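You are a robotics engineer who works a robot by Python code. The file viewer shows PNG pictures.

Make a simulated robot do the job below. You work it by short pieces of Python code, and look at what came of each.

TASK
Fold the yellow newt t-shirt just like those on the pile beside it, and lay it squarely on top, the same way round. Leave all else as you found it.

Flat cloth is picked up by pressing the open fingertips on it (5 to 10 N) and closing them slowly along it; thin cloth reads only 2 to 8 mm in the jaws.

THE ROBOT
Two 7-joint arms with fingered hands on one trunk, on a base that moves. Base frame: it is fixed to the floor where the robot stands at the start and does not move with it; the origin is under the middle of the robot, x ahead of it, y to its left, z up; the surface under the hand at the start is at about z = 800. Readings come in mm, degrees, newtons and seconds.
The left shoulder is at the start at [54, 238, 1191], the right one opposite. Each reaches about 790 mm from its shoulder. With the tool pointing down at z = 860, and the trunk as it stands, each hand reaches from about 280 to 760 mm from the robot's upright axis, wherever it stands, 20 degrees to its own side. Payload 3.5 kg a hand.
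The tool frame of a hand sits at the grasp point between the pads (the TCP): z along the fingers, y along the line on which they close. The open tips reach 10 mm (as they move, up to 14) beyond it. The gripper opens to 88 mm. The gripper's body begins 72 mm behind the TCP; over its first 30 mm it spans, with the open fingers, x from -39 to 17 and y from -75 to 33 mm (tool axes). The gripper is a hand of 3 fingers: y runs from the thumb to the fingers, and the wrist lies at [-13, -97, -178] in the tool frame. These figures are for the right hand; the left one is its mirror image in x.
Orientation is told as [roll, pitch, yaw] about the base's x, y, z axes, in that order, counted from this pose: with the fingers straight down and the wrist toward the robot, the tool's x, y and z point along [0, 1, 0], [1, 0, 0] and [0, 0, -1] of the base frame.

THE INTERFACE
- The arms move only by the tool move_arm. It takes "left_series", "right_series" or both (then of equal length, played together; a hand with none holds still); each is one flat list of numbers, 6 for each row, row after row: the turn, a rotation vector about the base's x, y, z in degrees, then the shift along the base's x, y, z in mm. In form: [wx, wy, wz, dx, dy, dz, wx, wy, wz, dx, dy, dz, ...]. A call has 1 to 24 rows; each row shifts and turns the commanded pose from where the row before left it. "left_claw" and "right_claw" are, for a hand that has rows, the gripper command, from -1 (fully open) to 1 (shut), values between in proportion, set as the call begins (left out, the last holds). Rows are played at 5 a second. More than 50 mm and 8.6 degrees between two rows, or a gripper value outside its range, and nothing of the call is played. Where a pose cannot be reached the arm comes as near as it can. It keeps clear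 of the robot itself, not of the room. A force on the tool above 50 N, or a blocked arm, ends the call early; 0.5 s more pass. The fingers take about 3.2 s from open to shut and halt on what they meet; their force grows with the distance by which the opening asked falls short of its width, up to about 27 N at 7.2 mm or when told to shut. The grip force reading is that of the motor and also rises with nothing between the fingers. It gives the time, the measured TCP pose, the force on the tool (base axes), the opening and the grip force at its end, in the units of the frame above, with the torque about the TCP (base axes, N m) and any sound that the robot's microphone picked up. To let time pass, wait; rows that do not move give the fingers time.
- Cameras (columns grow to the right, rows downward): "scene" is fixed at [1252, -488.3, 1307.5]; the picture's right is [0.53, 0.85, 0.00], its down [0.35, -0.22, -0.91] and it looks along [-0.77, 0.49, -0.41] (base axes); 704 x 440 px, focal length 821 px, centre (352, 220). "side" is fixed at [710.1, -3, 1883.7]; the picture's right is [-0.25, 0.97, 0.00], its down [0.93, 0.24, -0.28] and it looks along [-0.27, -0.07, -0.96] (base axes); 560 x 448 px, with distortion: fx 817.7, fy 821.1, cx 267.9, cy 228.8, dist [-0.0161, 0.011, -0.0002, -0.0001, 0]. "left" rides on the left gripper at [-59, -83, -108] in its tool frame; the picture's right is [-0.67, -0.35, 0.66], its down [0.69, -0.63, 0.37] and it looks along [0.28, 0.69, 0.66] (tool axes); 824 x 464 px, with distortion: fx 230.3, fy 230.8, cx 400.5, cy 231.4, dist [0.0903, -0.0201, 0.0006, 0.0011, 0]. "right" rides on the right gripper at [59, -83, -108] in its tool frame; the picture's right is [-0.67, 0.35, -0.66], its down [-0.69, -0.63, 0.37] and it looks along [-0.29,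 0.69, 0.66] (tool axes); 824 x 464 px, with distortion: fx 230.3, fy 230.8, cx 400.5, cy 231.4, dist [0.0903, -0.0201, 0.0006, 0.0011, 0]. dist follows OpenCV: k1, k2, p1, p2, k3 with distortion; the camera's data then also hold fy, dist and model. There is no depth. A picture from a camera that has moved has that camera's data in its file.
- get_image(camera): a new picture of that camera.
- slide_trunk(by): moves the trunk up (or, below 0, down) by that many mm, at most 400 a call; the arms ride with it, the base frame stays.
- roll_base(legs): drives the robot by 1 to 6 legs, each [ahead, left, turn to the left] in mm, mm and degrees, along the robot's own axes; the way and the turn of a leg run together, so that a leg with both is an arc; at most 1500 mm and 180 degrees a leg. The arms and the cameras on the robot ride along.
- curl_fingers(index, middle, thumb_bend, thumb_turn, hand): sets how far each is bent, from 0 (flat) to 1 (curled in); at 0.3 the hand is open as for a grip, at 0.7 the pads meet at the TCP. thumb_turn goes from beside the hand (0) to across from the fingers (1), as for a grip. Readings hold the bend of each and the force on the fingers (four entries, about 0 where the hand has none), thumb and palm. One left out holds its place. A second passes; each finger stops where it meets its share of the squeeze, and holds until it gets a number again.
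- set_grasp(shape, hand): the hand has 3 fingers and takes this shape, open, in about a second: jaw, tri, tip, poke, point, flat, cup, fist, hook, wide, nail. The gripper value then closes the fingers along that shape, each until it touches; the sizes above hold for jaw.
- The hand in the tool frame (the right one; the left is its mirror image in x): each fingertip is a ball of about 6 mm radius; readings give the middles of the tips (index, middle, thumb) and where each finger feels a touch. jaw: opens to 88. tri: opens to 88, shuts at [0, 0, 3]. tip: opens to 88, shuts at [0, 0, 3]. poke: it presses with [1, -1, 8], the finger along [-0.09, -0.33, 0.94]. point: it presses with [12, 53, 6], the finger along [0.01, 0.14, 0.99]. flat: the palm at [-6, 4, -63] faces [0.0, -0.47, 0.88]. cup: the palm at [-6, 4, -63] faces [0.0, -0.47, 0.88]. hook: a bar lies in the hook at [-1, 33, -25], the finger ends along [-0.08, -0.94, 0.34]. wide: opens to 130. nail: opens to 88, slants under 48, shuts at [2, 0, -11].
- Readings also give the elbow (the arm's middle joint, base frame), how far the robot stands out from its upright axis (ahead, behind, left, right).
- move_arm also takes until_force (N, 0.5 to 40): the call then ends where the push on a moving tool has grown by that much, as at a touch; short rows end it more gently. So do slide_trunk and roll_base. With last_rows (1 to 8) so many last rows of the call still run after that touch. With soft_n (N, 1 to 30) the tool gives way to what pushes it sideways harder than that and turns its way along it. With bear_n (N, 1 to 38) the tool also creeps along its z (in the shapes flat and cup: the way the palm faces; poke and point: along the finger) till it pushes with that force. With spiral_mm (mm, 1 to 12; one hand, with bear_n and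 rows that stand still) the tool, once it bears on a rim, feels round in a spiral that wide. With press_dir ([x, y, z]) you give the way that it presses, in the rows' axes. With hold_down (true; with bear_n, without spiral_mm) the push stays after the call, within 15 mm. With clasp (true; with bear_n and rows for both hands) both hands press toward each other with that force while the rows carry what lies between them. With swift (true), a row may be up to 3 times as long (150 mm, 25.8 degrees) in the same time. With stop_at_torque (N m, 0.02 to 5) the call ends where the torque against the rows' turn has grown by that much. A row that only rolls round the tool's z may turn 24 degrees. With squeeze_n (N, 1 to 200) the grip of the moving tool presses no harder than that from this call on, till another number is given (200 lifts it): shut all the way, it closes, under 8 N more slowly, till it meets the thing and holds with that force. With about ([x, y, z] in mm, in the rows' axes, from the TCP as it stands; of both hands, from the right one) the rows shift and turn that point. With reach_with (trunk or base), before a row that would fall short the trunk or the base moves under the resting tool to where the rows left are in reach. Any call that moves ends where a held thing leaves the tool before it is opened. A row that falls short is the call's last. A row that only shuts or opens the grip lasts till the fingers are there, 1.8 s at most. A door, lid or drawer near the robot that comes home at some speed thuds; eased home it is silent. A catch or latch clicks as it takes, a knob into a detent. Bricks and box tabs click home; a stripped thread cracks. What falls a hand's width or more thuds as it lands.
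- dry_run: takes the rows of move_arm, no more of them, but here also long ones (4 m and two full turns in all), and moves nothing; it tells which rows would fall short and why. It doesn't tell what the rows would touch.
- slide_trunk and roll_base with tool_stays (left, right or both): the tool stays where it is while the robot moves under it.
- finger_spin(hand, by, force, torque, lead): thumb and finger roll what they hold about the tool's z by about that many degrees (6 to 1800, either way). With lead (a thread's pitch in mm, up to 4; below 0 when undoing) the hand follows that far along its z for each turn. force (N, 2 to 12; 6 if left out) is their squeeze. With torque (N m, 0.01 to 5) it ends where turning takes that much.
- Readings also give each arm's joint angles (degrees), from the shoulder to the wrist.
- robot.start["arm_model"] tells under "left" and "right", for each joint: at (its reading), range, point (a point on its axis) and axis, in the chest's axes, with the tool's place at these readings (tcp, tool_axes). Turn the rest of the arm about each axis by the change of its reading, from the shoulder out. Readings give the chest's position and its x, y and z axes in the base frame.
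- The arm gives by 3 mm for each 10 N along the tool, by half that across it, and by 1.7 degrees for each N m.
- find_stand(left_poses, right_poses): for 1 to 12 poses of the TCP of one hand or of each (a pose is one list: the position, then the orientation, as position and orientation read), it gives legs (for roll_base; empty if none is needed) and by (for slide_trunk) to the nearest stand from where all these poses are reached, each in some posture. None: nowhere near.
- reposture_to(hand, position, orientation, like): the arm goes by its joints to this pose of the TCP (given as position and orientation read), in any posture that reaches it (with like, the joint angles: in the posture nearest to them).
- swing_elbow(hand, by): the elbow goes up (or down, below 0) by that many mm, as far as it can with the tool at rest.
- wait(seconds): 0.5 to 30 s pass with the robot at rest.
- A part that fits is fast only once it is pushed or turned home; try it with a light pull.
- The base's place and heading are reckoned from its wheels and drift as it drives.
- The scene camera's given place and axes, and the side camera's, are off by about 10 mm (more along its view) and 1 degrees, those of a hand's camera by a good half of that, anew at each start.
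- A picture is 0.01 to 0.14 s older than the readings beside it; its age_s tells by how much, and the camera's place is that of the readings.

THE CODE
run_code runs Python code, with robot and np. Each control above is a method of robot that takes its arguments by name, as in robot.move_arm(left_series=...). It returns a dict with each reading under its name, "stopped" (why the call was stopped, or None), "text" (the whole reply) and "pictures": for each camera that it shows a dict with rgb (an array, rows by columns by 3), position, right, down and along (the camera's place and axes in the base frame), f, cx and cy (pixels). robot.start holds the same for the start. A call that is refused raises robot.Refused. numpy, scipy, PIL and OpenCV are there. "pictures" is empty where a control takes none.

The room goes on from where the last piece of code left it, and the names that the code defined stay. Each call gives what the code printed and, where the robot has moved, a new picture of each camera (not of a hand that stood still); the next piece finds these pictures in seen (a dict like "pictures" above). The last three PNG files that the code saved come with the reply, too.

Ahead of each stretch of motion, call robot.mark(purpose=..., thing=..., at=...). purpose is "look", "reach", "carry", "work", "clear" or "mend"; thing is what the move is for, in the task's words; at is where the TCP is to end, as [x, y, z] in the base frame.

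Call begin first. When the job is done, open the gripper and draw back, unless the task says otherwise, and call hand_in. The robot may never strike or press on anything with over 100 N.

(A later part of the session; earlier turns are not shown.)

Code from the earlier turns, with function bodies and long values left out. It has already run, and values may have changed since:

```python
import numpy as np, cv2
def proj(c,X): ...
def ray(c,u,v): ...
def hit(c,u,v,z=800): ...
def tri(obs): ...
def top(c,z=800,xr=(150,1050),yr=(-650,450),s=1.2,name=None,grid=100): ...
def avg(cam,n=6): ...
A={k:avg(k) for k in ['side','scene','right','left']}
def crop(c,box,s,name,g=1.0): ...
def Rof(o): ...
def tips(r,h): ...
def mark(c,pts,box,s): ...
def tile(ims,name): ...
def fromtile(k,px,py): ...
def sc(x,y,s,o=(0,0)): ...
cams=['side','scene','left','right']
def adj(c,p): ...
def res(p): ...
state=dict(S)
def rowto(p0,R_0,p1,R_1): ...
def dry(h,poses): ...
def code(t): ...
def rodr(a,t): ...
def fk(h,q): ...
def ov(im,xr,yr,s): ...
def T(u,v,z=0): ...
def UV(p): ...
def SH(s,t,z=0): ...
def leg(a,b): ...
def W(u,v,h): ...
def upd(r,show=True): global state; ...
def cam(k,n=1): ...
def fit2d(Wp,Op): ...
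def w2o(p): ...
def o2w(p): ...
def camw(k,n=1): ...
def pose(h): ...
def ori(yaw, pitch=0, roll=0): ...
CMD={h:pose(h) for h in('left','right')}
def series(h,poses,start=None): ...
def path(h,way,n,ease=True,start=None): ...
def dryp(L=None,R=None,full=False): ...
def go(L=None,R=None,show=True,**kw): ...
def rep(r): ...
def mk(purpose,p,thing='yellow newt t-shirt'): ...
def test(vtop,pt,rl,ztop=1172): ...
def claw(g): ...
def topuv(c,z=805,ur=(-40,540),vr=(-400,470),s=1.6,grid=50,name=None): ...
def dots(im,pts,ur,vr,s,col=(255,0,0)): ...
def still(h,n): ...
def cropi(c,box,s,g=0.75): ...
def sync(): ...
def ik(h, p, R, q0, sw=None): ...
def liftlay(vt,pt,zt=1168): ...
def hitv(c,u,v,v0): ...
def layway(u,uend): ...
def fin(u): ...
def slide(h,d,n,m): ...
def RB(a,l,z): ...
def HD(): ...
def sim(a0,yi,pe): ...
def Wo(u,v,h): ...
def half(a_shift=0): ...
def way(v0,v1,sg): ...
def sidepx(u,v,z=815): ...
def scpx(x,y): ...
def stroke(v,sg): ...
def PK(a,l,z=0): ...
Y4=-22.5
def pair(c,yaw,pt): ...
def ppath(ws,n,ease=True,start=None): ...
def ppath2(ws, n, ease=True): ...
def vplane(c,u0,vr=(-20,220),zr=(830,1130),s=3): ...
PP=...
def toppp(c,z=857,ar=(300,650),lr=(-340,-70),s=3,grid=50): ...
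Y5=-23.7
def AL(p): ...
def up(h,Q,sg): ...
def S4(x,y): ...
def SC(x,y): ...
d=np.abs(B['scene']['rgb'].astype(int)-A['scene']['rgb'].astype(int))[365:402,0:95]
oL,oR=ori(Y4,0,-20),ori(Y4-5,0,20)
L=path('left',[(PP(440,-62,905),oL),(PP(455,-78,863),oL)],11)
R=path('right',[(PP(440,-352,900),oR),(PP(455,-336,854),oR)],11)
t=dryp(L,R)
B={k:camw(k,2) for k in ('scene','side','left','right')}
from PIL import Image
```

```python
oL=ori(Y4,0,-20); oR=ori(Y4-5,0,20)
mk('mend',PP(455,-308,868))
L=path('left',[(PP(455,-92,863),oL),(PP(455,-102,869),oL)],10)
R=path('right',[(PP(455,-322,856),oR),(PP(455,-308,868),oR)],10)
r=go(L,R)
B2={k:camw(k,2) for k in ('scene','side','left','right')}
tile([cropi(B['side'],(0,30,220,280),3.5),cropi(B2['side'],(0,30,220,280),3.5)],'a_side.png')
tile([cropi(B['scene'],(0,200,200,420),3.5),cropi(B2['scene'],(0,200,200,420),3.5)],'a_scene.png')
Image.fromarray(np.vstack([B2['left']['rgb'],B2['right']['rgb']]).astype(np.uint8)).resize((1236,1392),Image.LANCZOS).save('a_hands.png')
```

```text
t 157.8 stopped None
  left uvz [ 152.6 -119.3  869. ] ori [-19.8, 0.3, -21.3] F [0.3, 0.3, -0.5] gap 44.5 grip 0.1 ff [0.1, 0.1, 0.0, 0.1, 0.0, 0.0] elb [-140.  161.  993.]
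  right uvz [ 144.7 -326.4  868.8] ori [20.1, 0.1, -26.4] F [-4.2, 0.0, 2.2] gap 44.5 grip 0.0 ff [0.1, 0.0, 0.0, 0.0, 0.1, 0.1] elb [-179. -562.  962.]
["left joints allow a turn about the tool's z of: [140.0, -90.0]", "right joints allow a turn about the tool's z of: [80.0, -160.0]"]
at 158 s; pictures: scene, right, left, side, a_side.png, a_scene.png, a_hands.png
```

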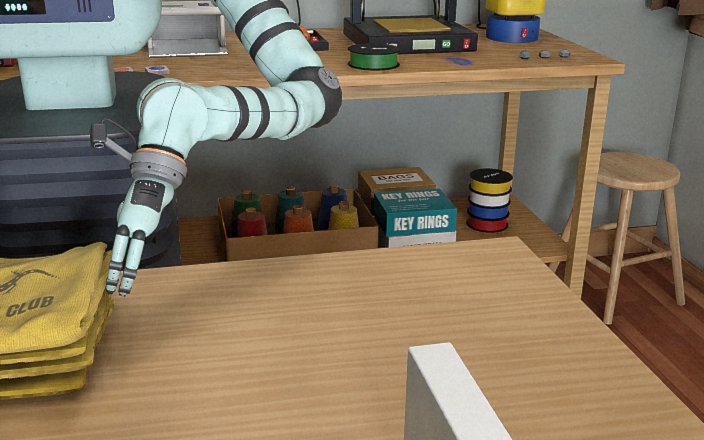

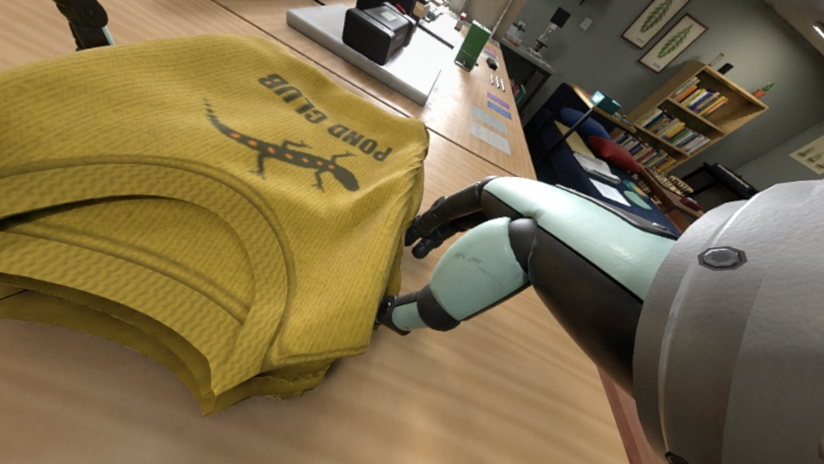

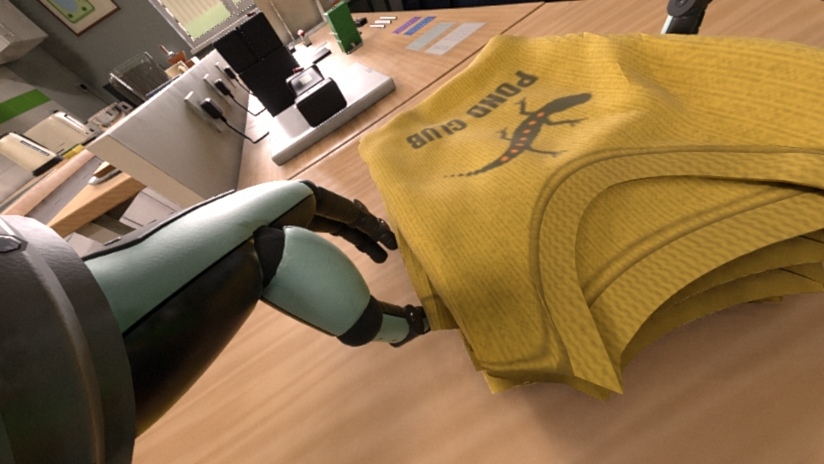

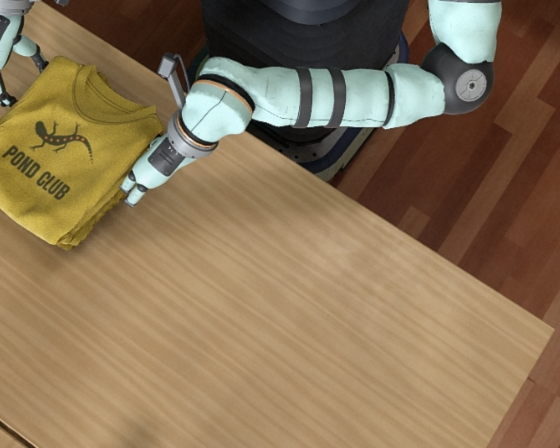

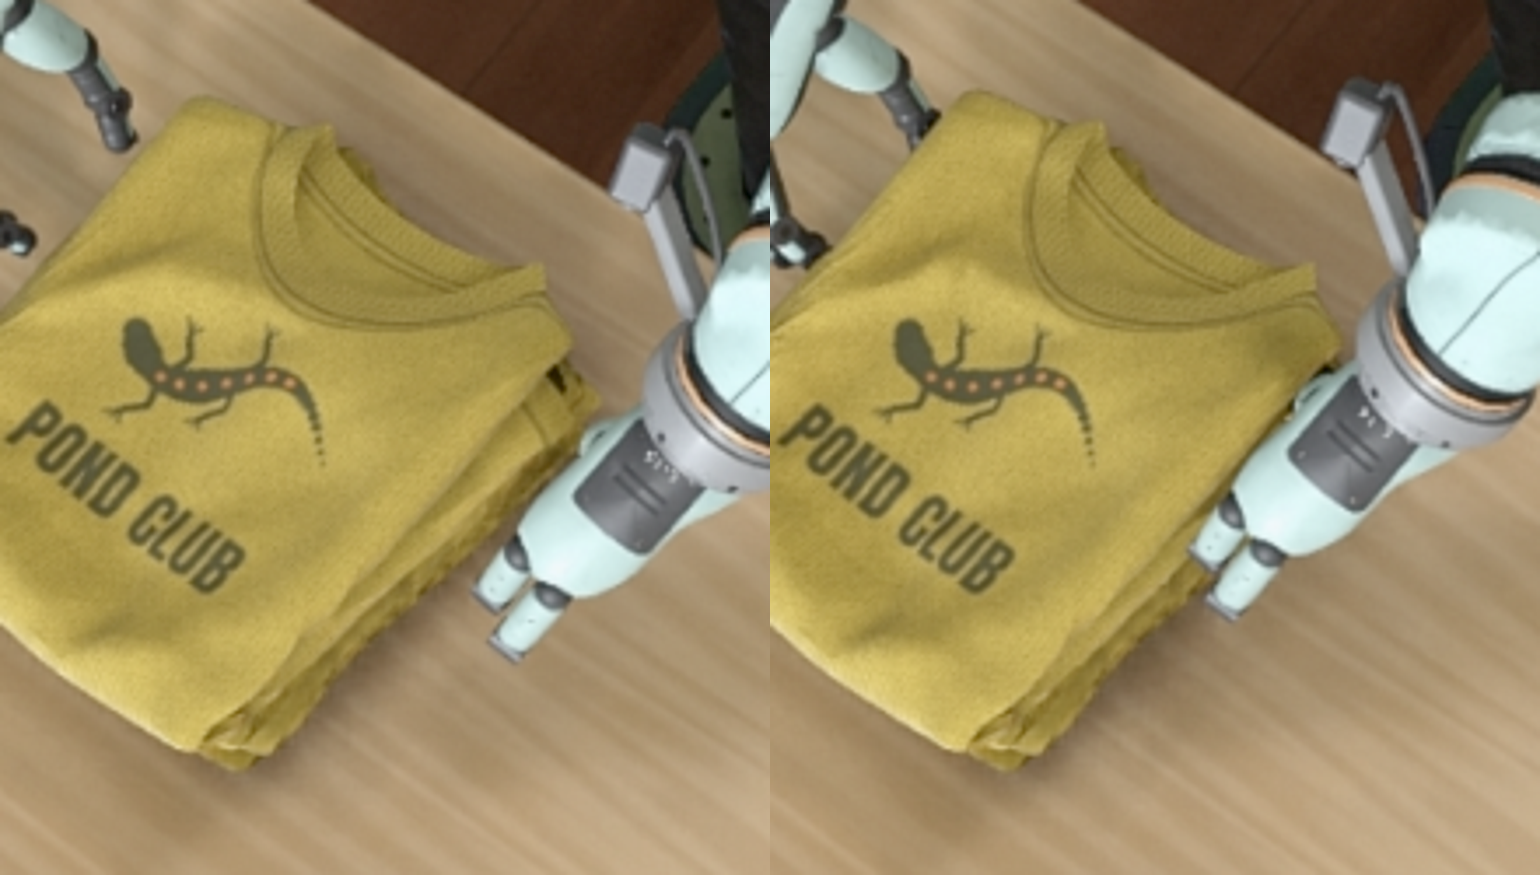

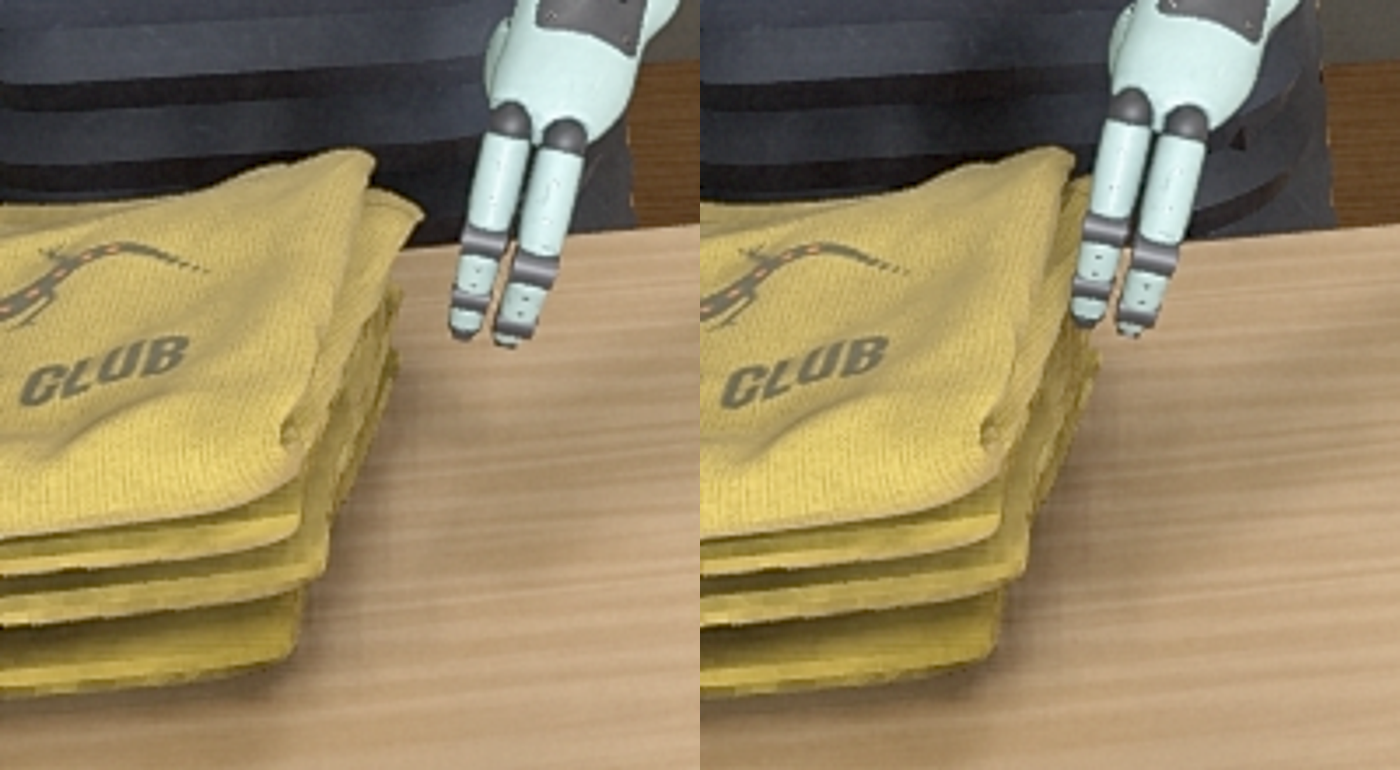

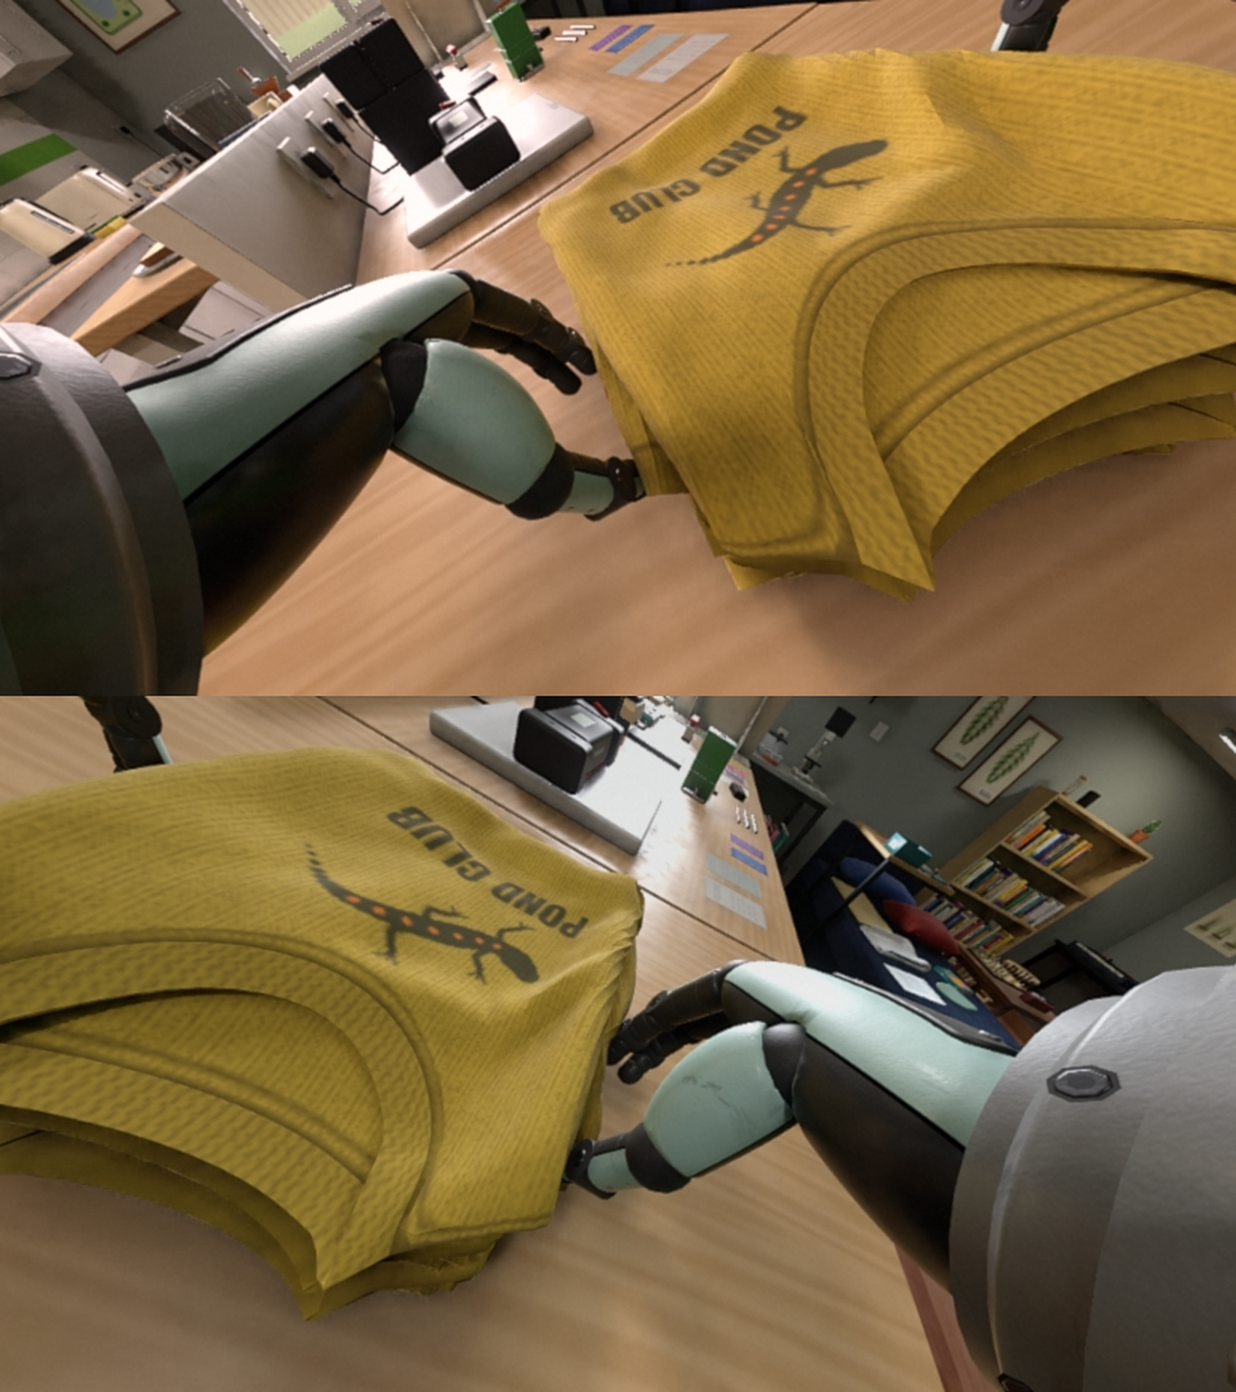

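```python
mk('mend',PP(455,-304,869))
L=path('left',[(PP(455,-109,871),oL)],4)
R=path('right',[(PP(455,-304,869),oR)],4)
r=go(L,R,show=False)
mk('clear',PP(450,-345,885))
L=path('left',[(PP(455,-88,871),oL),(PP(450,-68,886),oL)],8)
R=path('right',[(PP(455,-325,869),oR),(PP(450,-345,885),oR)],8)
r=go(L,R)
B3={k:camw(k,2) for k in ('scene','side','left','right')}
tile([cropi(B['side'],(0,30,220,280),3.5),cropi(B3['side'],(0,30,220,280),3.5)],'a_side.png')
tile([cropi(B['scene'],(0,200,200,420),3.5),cropi(B3['scene'],(0,200,200,420),3.5)],'a_scene.png')
Image.fromarray(np.vstack([B3['left']['rgb'],B3['right']['rgb']]).astype(np.uint8)).resize((1236,1392),Image.LANCZOS).save('a_hands.png')
```

```text
t 161.4 stopped None
  left uvz [148.5 -84.8 886. ] ori [-19.9, 0.3, -21.3] F [-0.6, -0.2, -0.3] gap 44.5 grip 0.0 ff [0.1, 0.1, 0.0, 0.1, 0.0, 0.0] elb [-151.  189. 1005.]
  right uvz [ 138.3 -362.9  885.7] ori [20.1, 0.1, -26.4] F [-3.3, 0.3, 0.6] gap 45.2 grip 0.1 ff [0.0, 0.1, 0.0, 0.0, 0.0, 0.0] elb [-190. -590.  970.]
["left joints allow a turn about the tool's z of: [280.0, -70.0]", "right joints allow a turn about the tool's z of: [80.0, -280.0]"]
at 161 s; pictures: scene, right, left, side, a_side.png, a_scene.png, a_hands.png
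```

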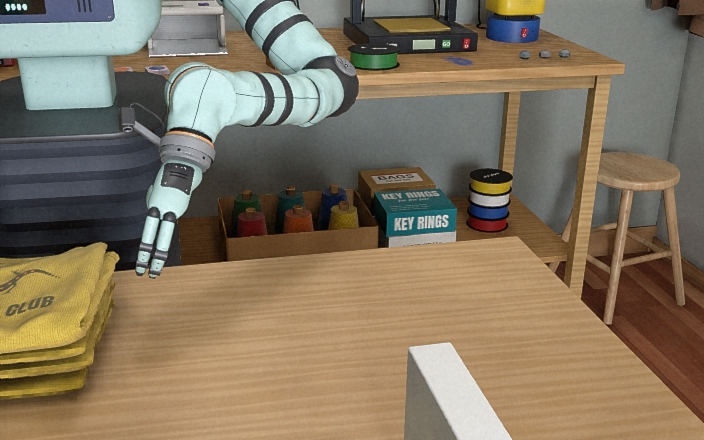

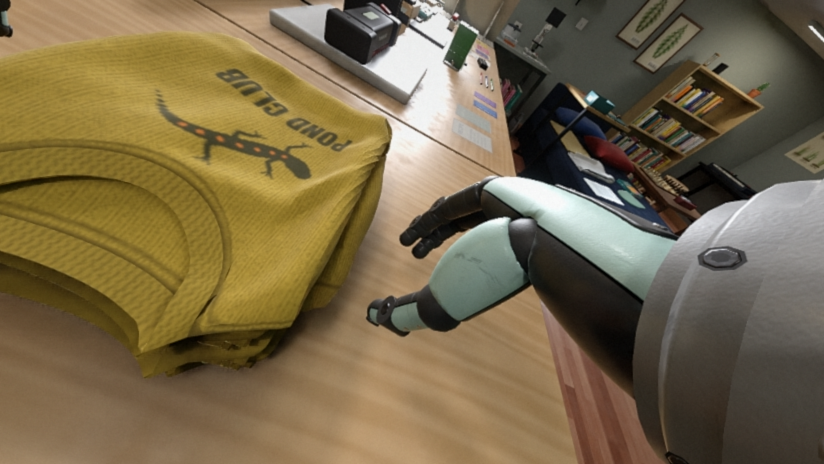

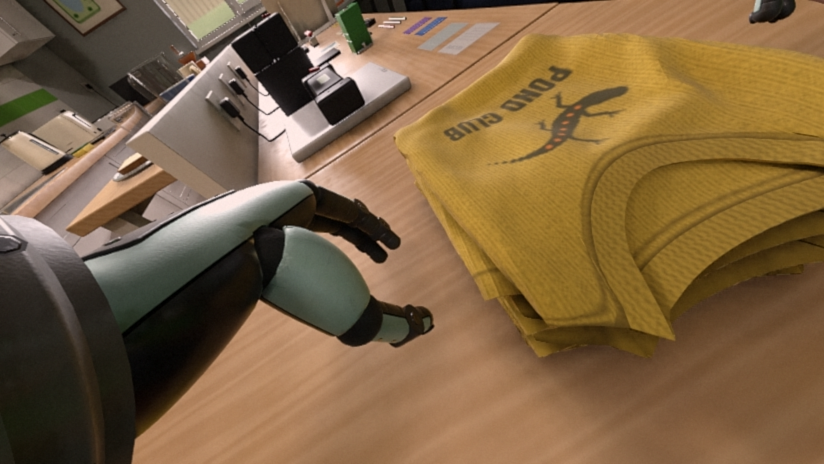

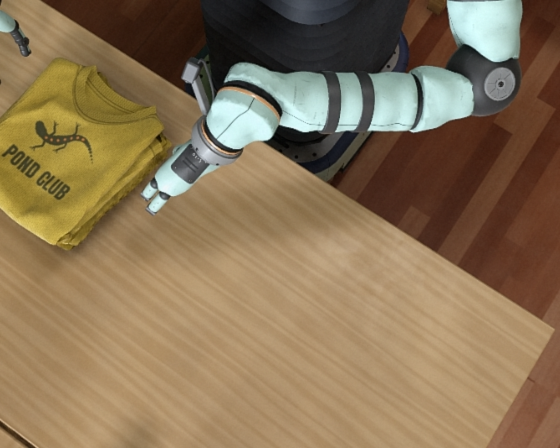

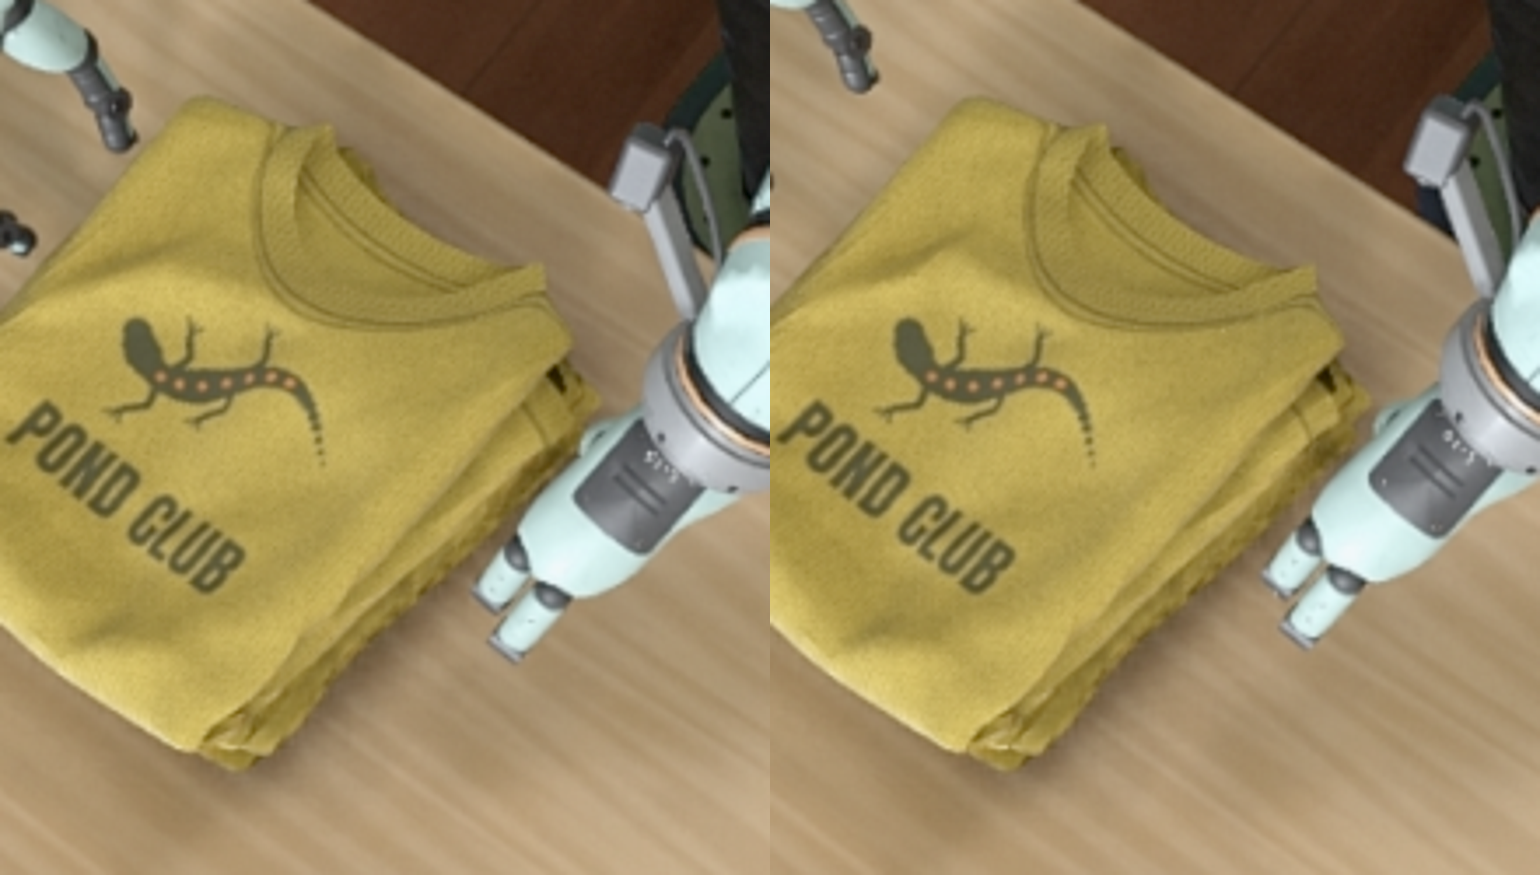

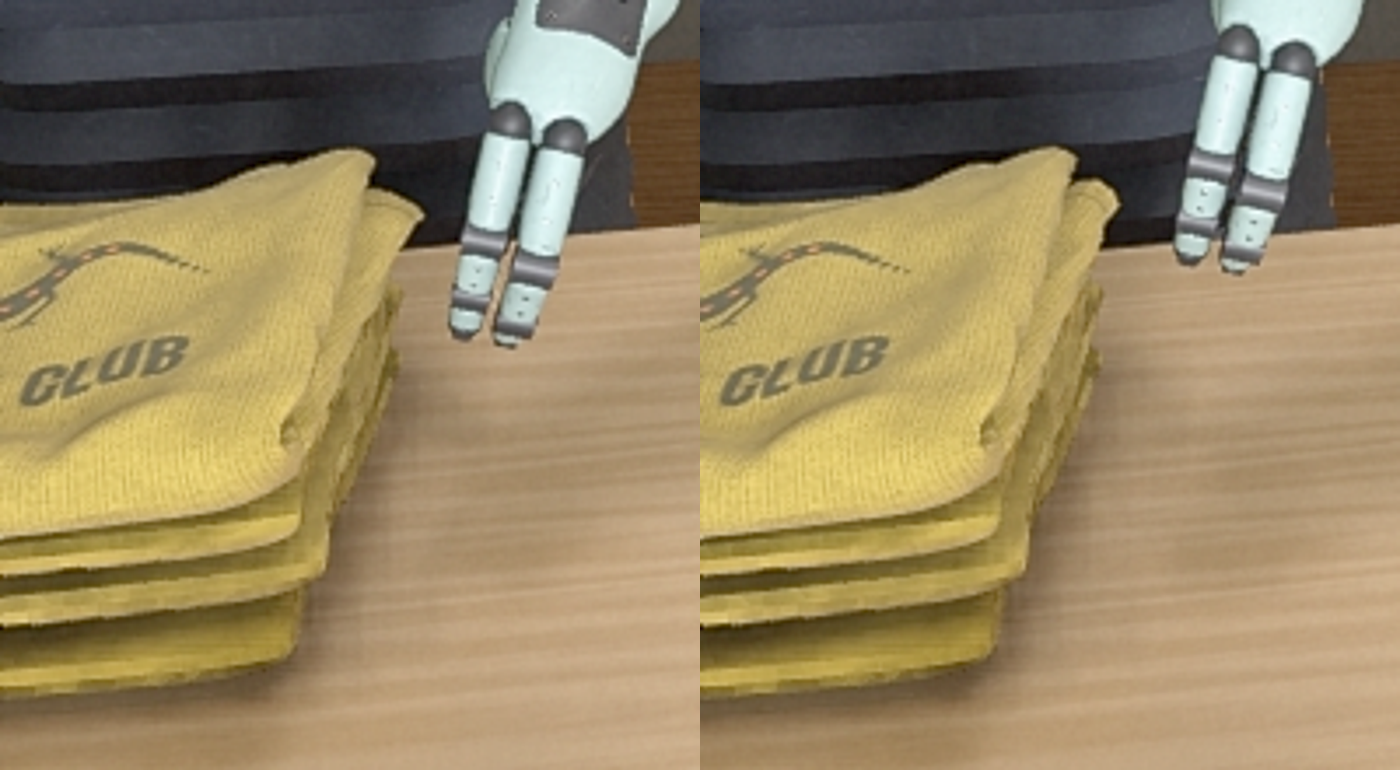

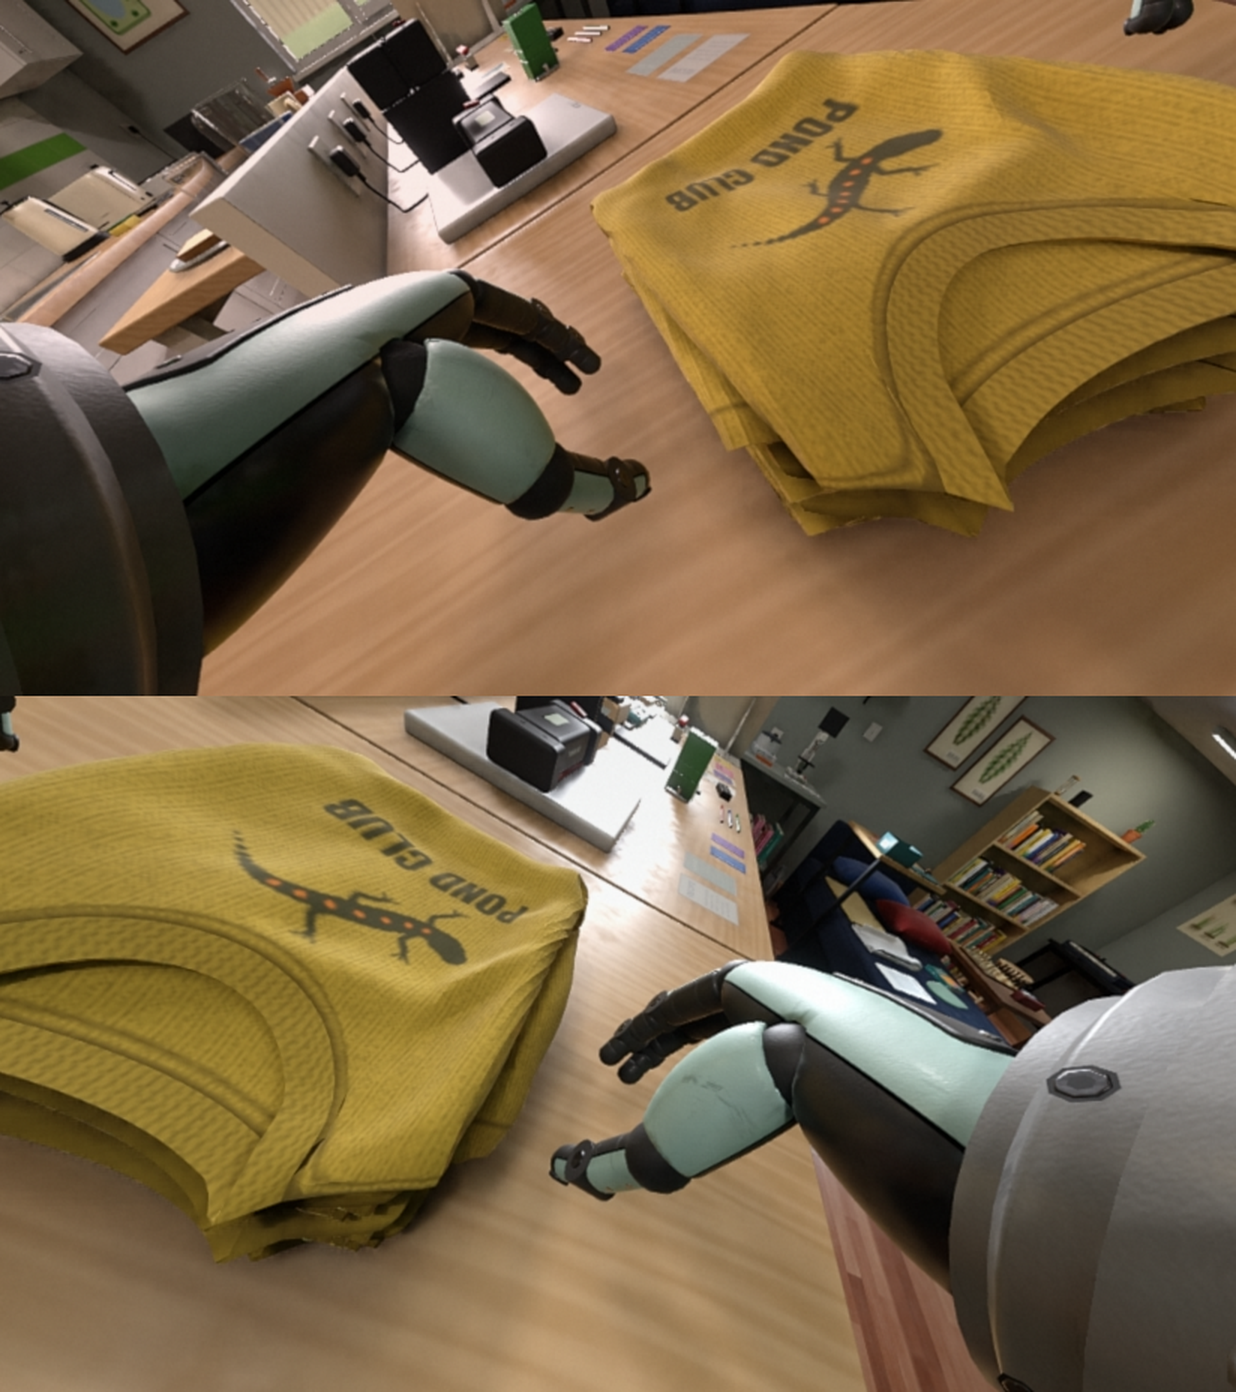

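```python
pL=PP(350,-37,1000); pR=PP(350,-377,1000)
L=path('left',[(PP(430,-52,945),ori(Y4,0,-10)),(pL,ori(Y5-8,0,0))],12)
R=path('right',[(PP(430,-362,945),ori(Y4,0,10)),(pR,ori(Y5+8,0,0))],12)
try:
    print(dryp(L,R))
except Exception as e: print(e)
```

```text
every row is in reach
at 161 s; pictures: scene, side
```

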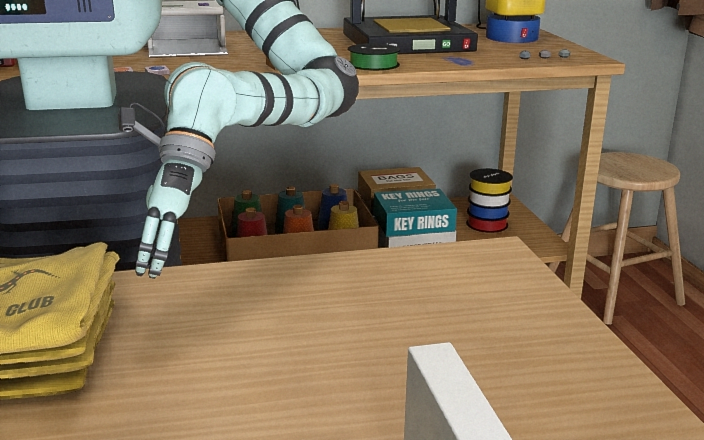

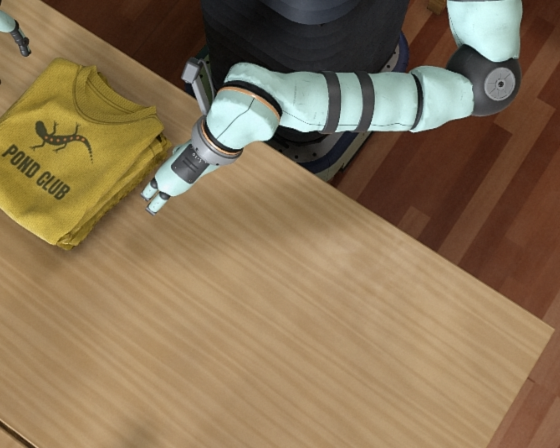

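```python
mk('clear',pR)
r=go(L,R,left_claw=-1,right_claw=-1)
B4={k:camw(k,2) for k in ('scene','side','left','right')}
tile([cropi(B4['side'],(0,30,220,280),3.5),cropi(B4['scene'],(0,200,200,420),3.5)],'a_side.png')
ims=[]
for k in ('left','right'):
    t=toppp(B4[k],z=875,ar=(330,660),lr=(-350,-60),s=2.5)
    ims.append(t if isinstance(t,Image.Image) else Image.fromarray(t))
tile(ims,'a_top.png')
```

```text
t 164.3 stopped None
  left uvz [  50.  -50. 1000.] ori [0.0, 0.2, -30.2] F [0.8, -1.6, 0.0] gap 81.5 grip 0.1 ff [0.1, 0.0, 0.0, 0.1, 0.0, 0.0] elb [-134.  238. 1088.]
  right uvz [  37.  -391.2 1000.6] ori [-0.1, 0.1, -14.5] F [-2.9, -0.7, -1.2] gap 81.9 grip 0.0 ff [0.0, 0.1, 0.0, 0.0, 0.0, 0.0] elb [-160. -646. 1048.]
["left joints allow a turn about the tool's z of: [140.0, -40.0]", "right joints allow a turn about the tool's z of: [40.0, -140.0]"]
at 166 s; pictures: scene, right, left, side, a_side.png, a_top.png
```

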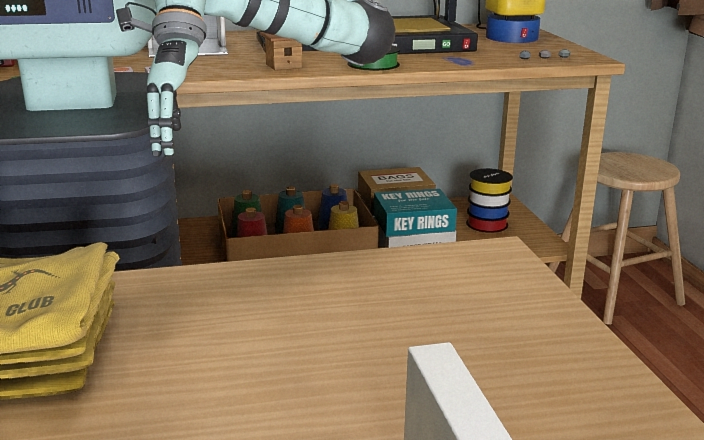

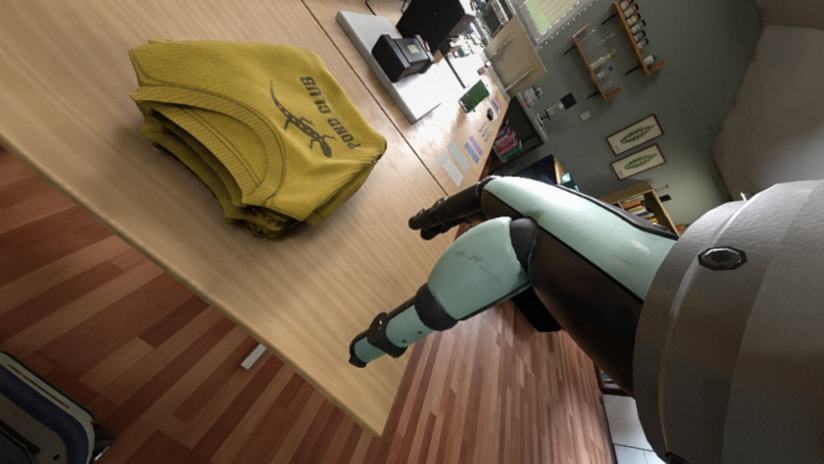

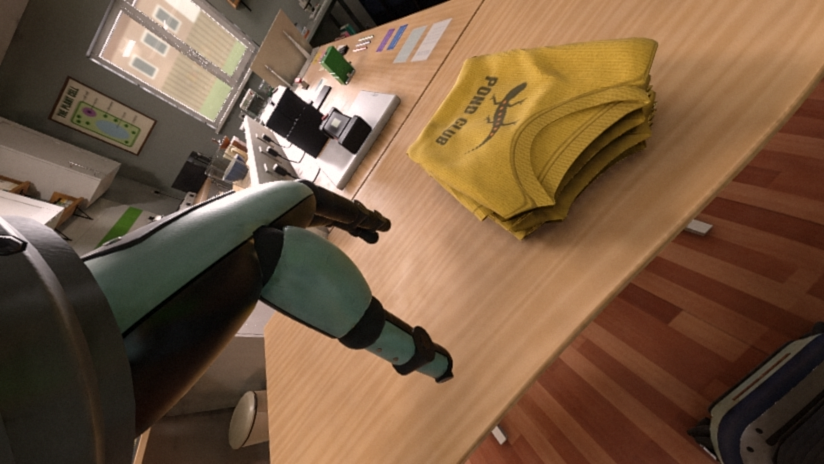

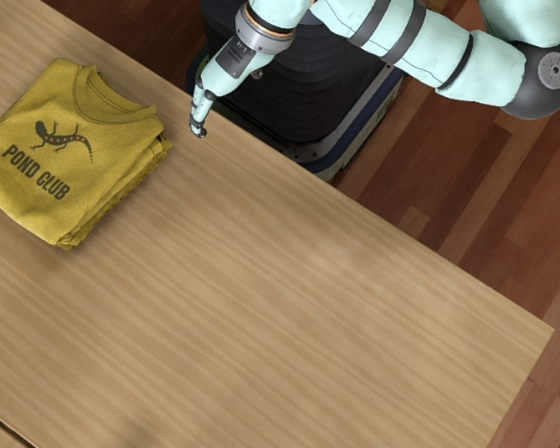

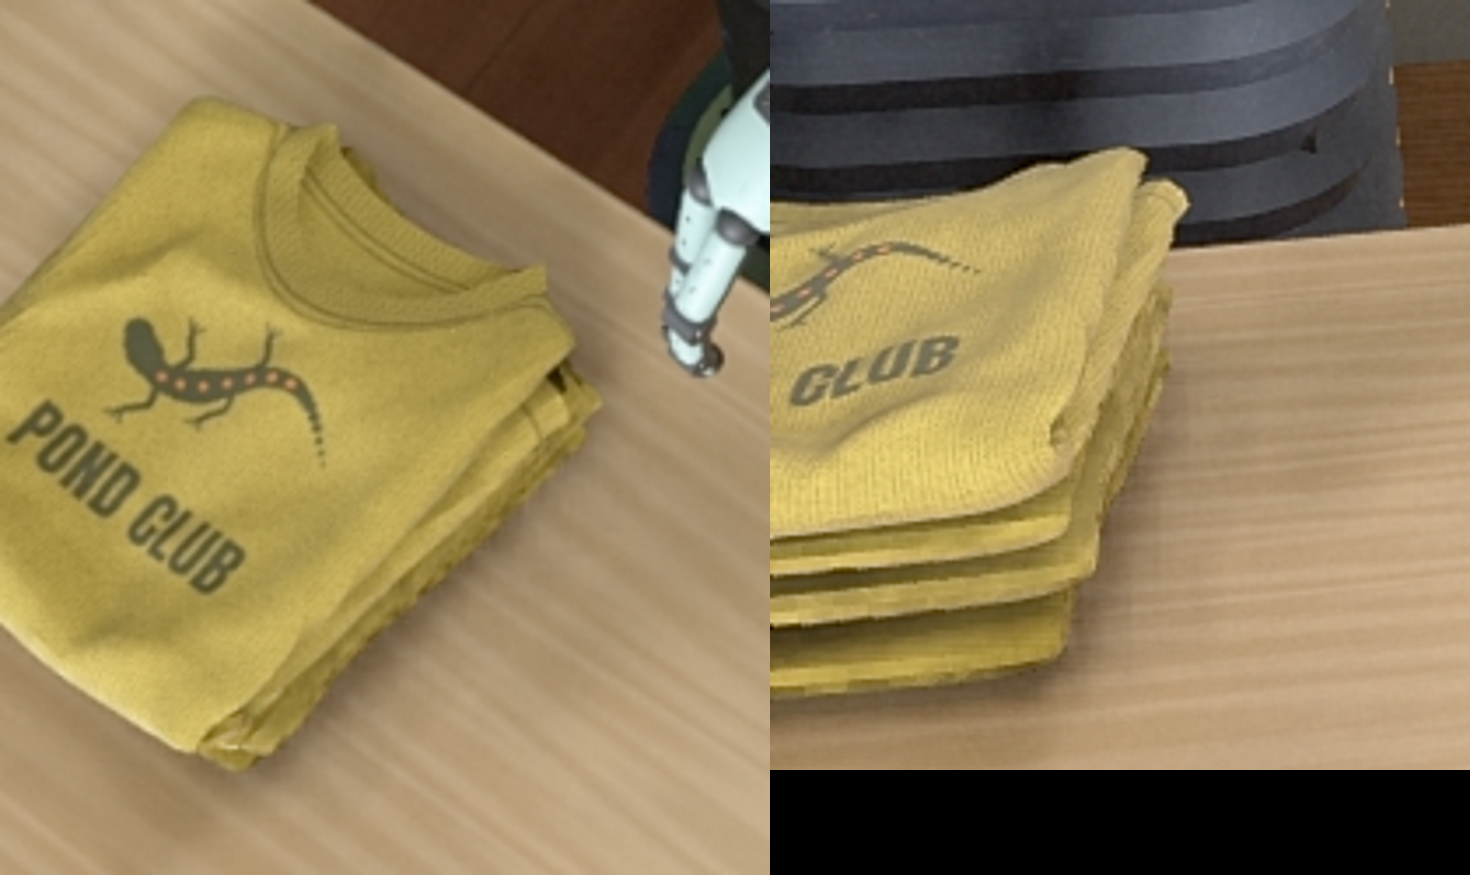

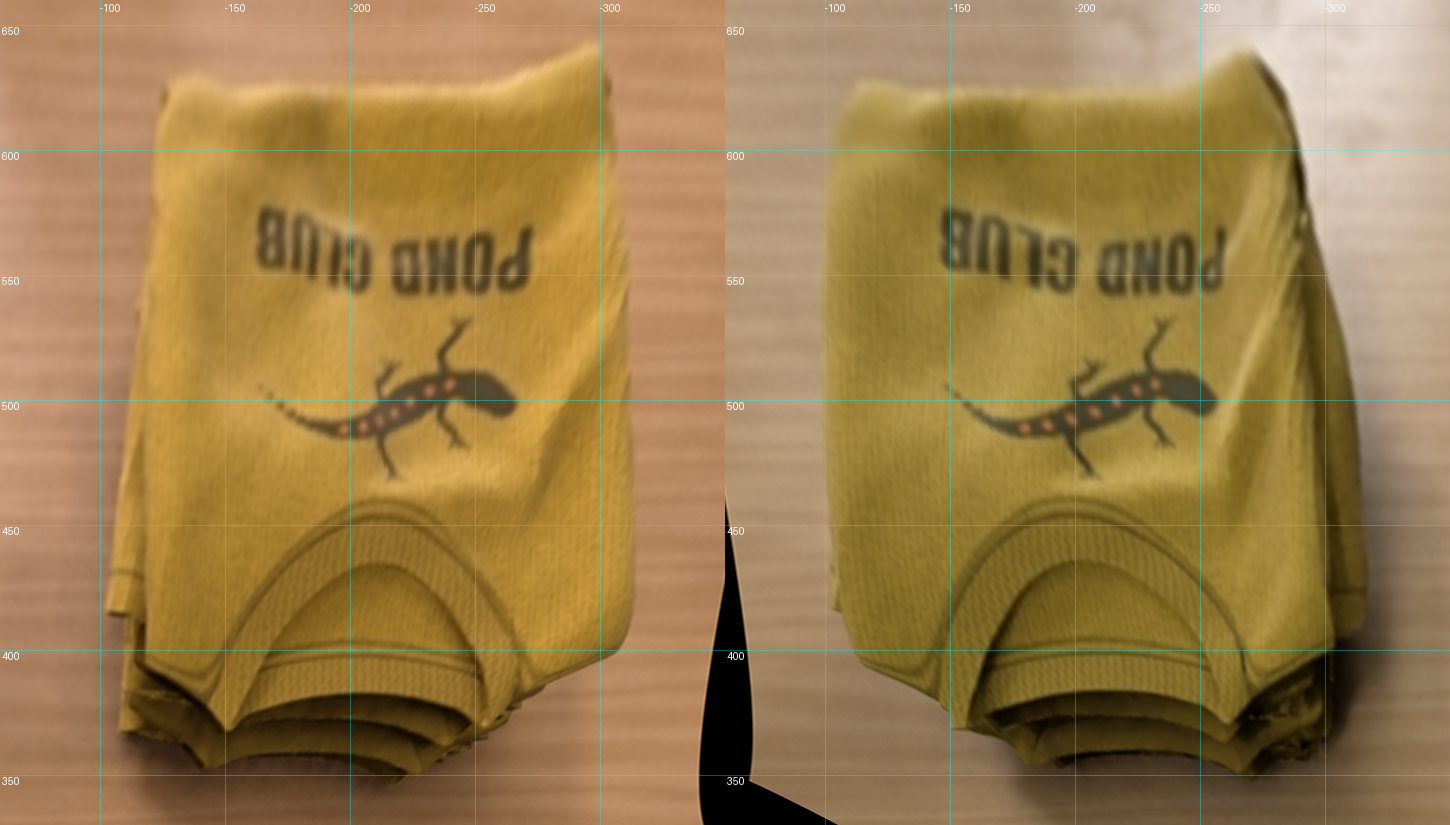

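Request:
hand_in()

```text
Handed in.
```

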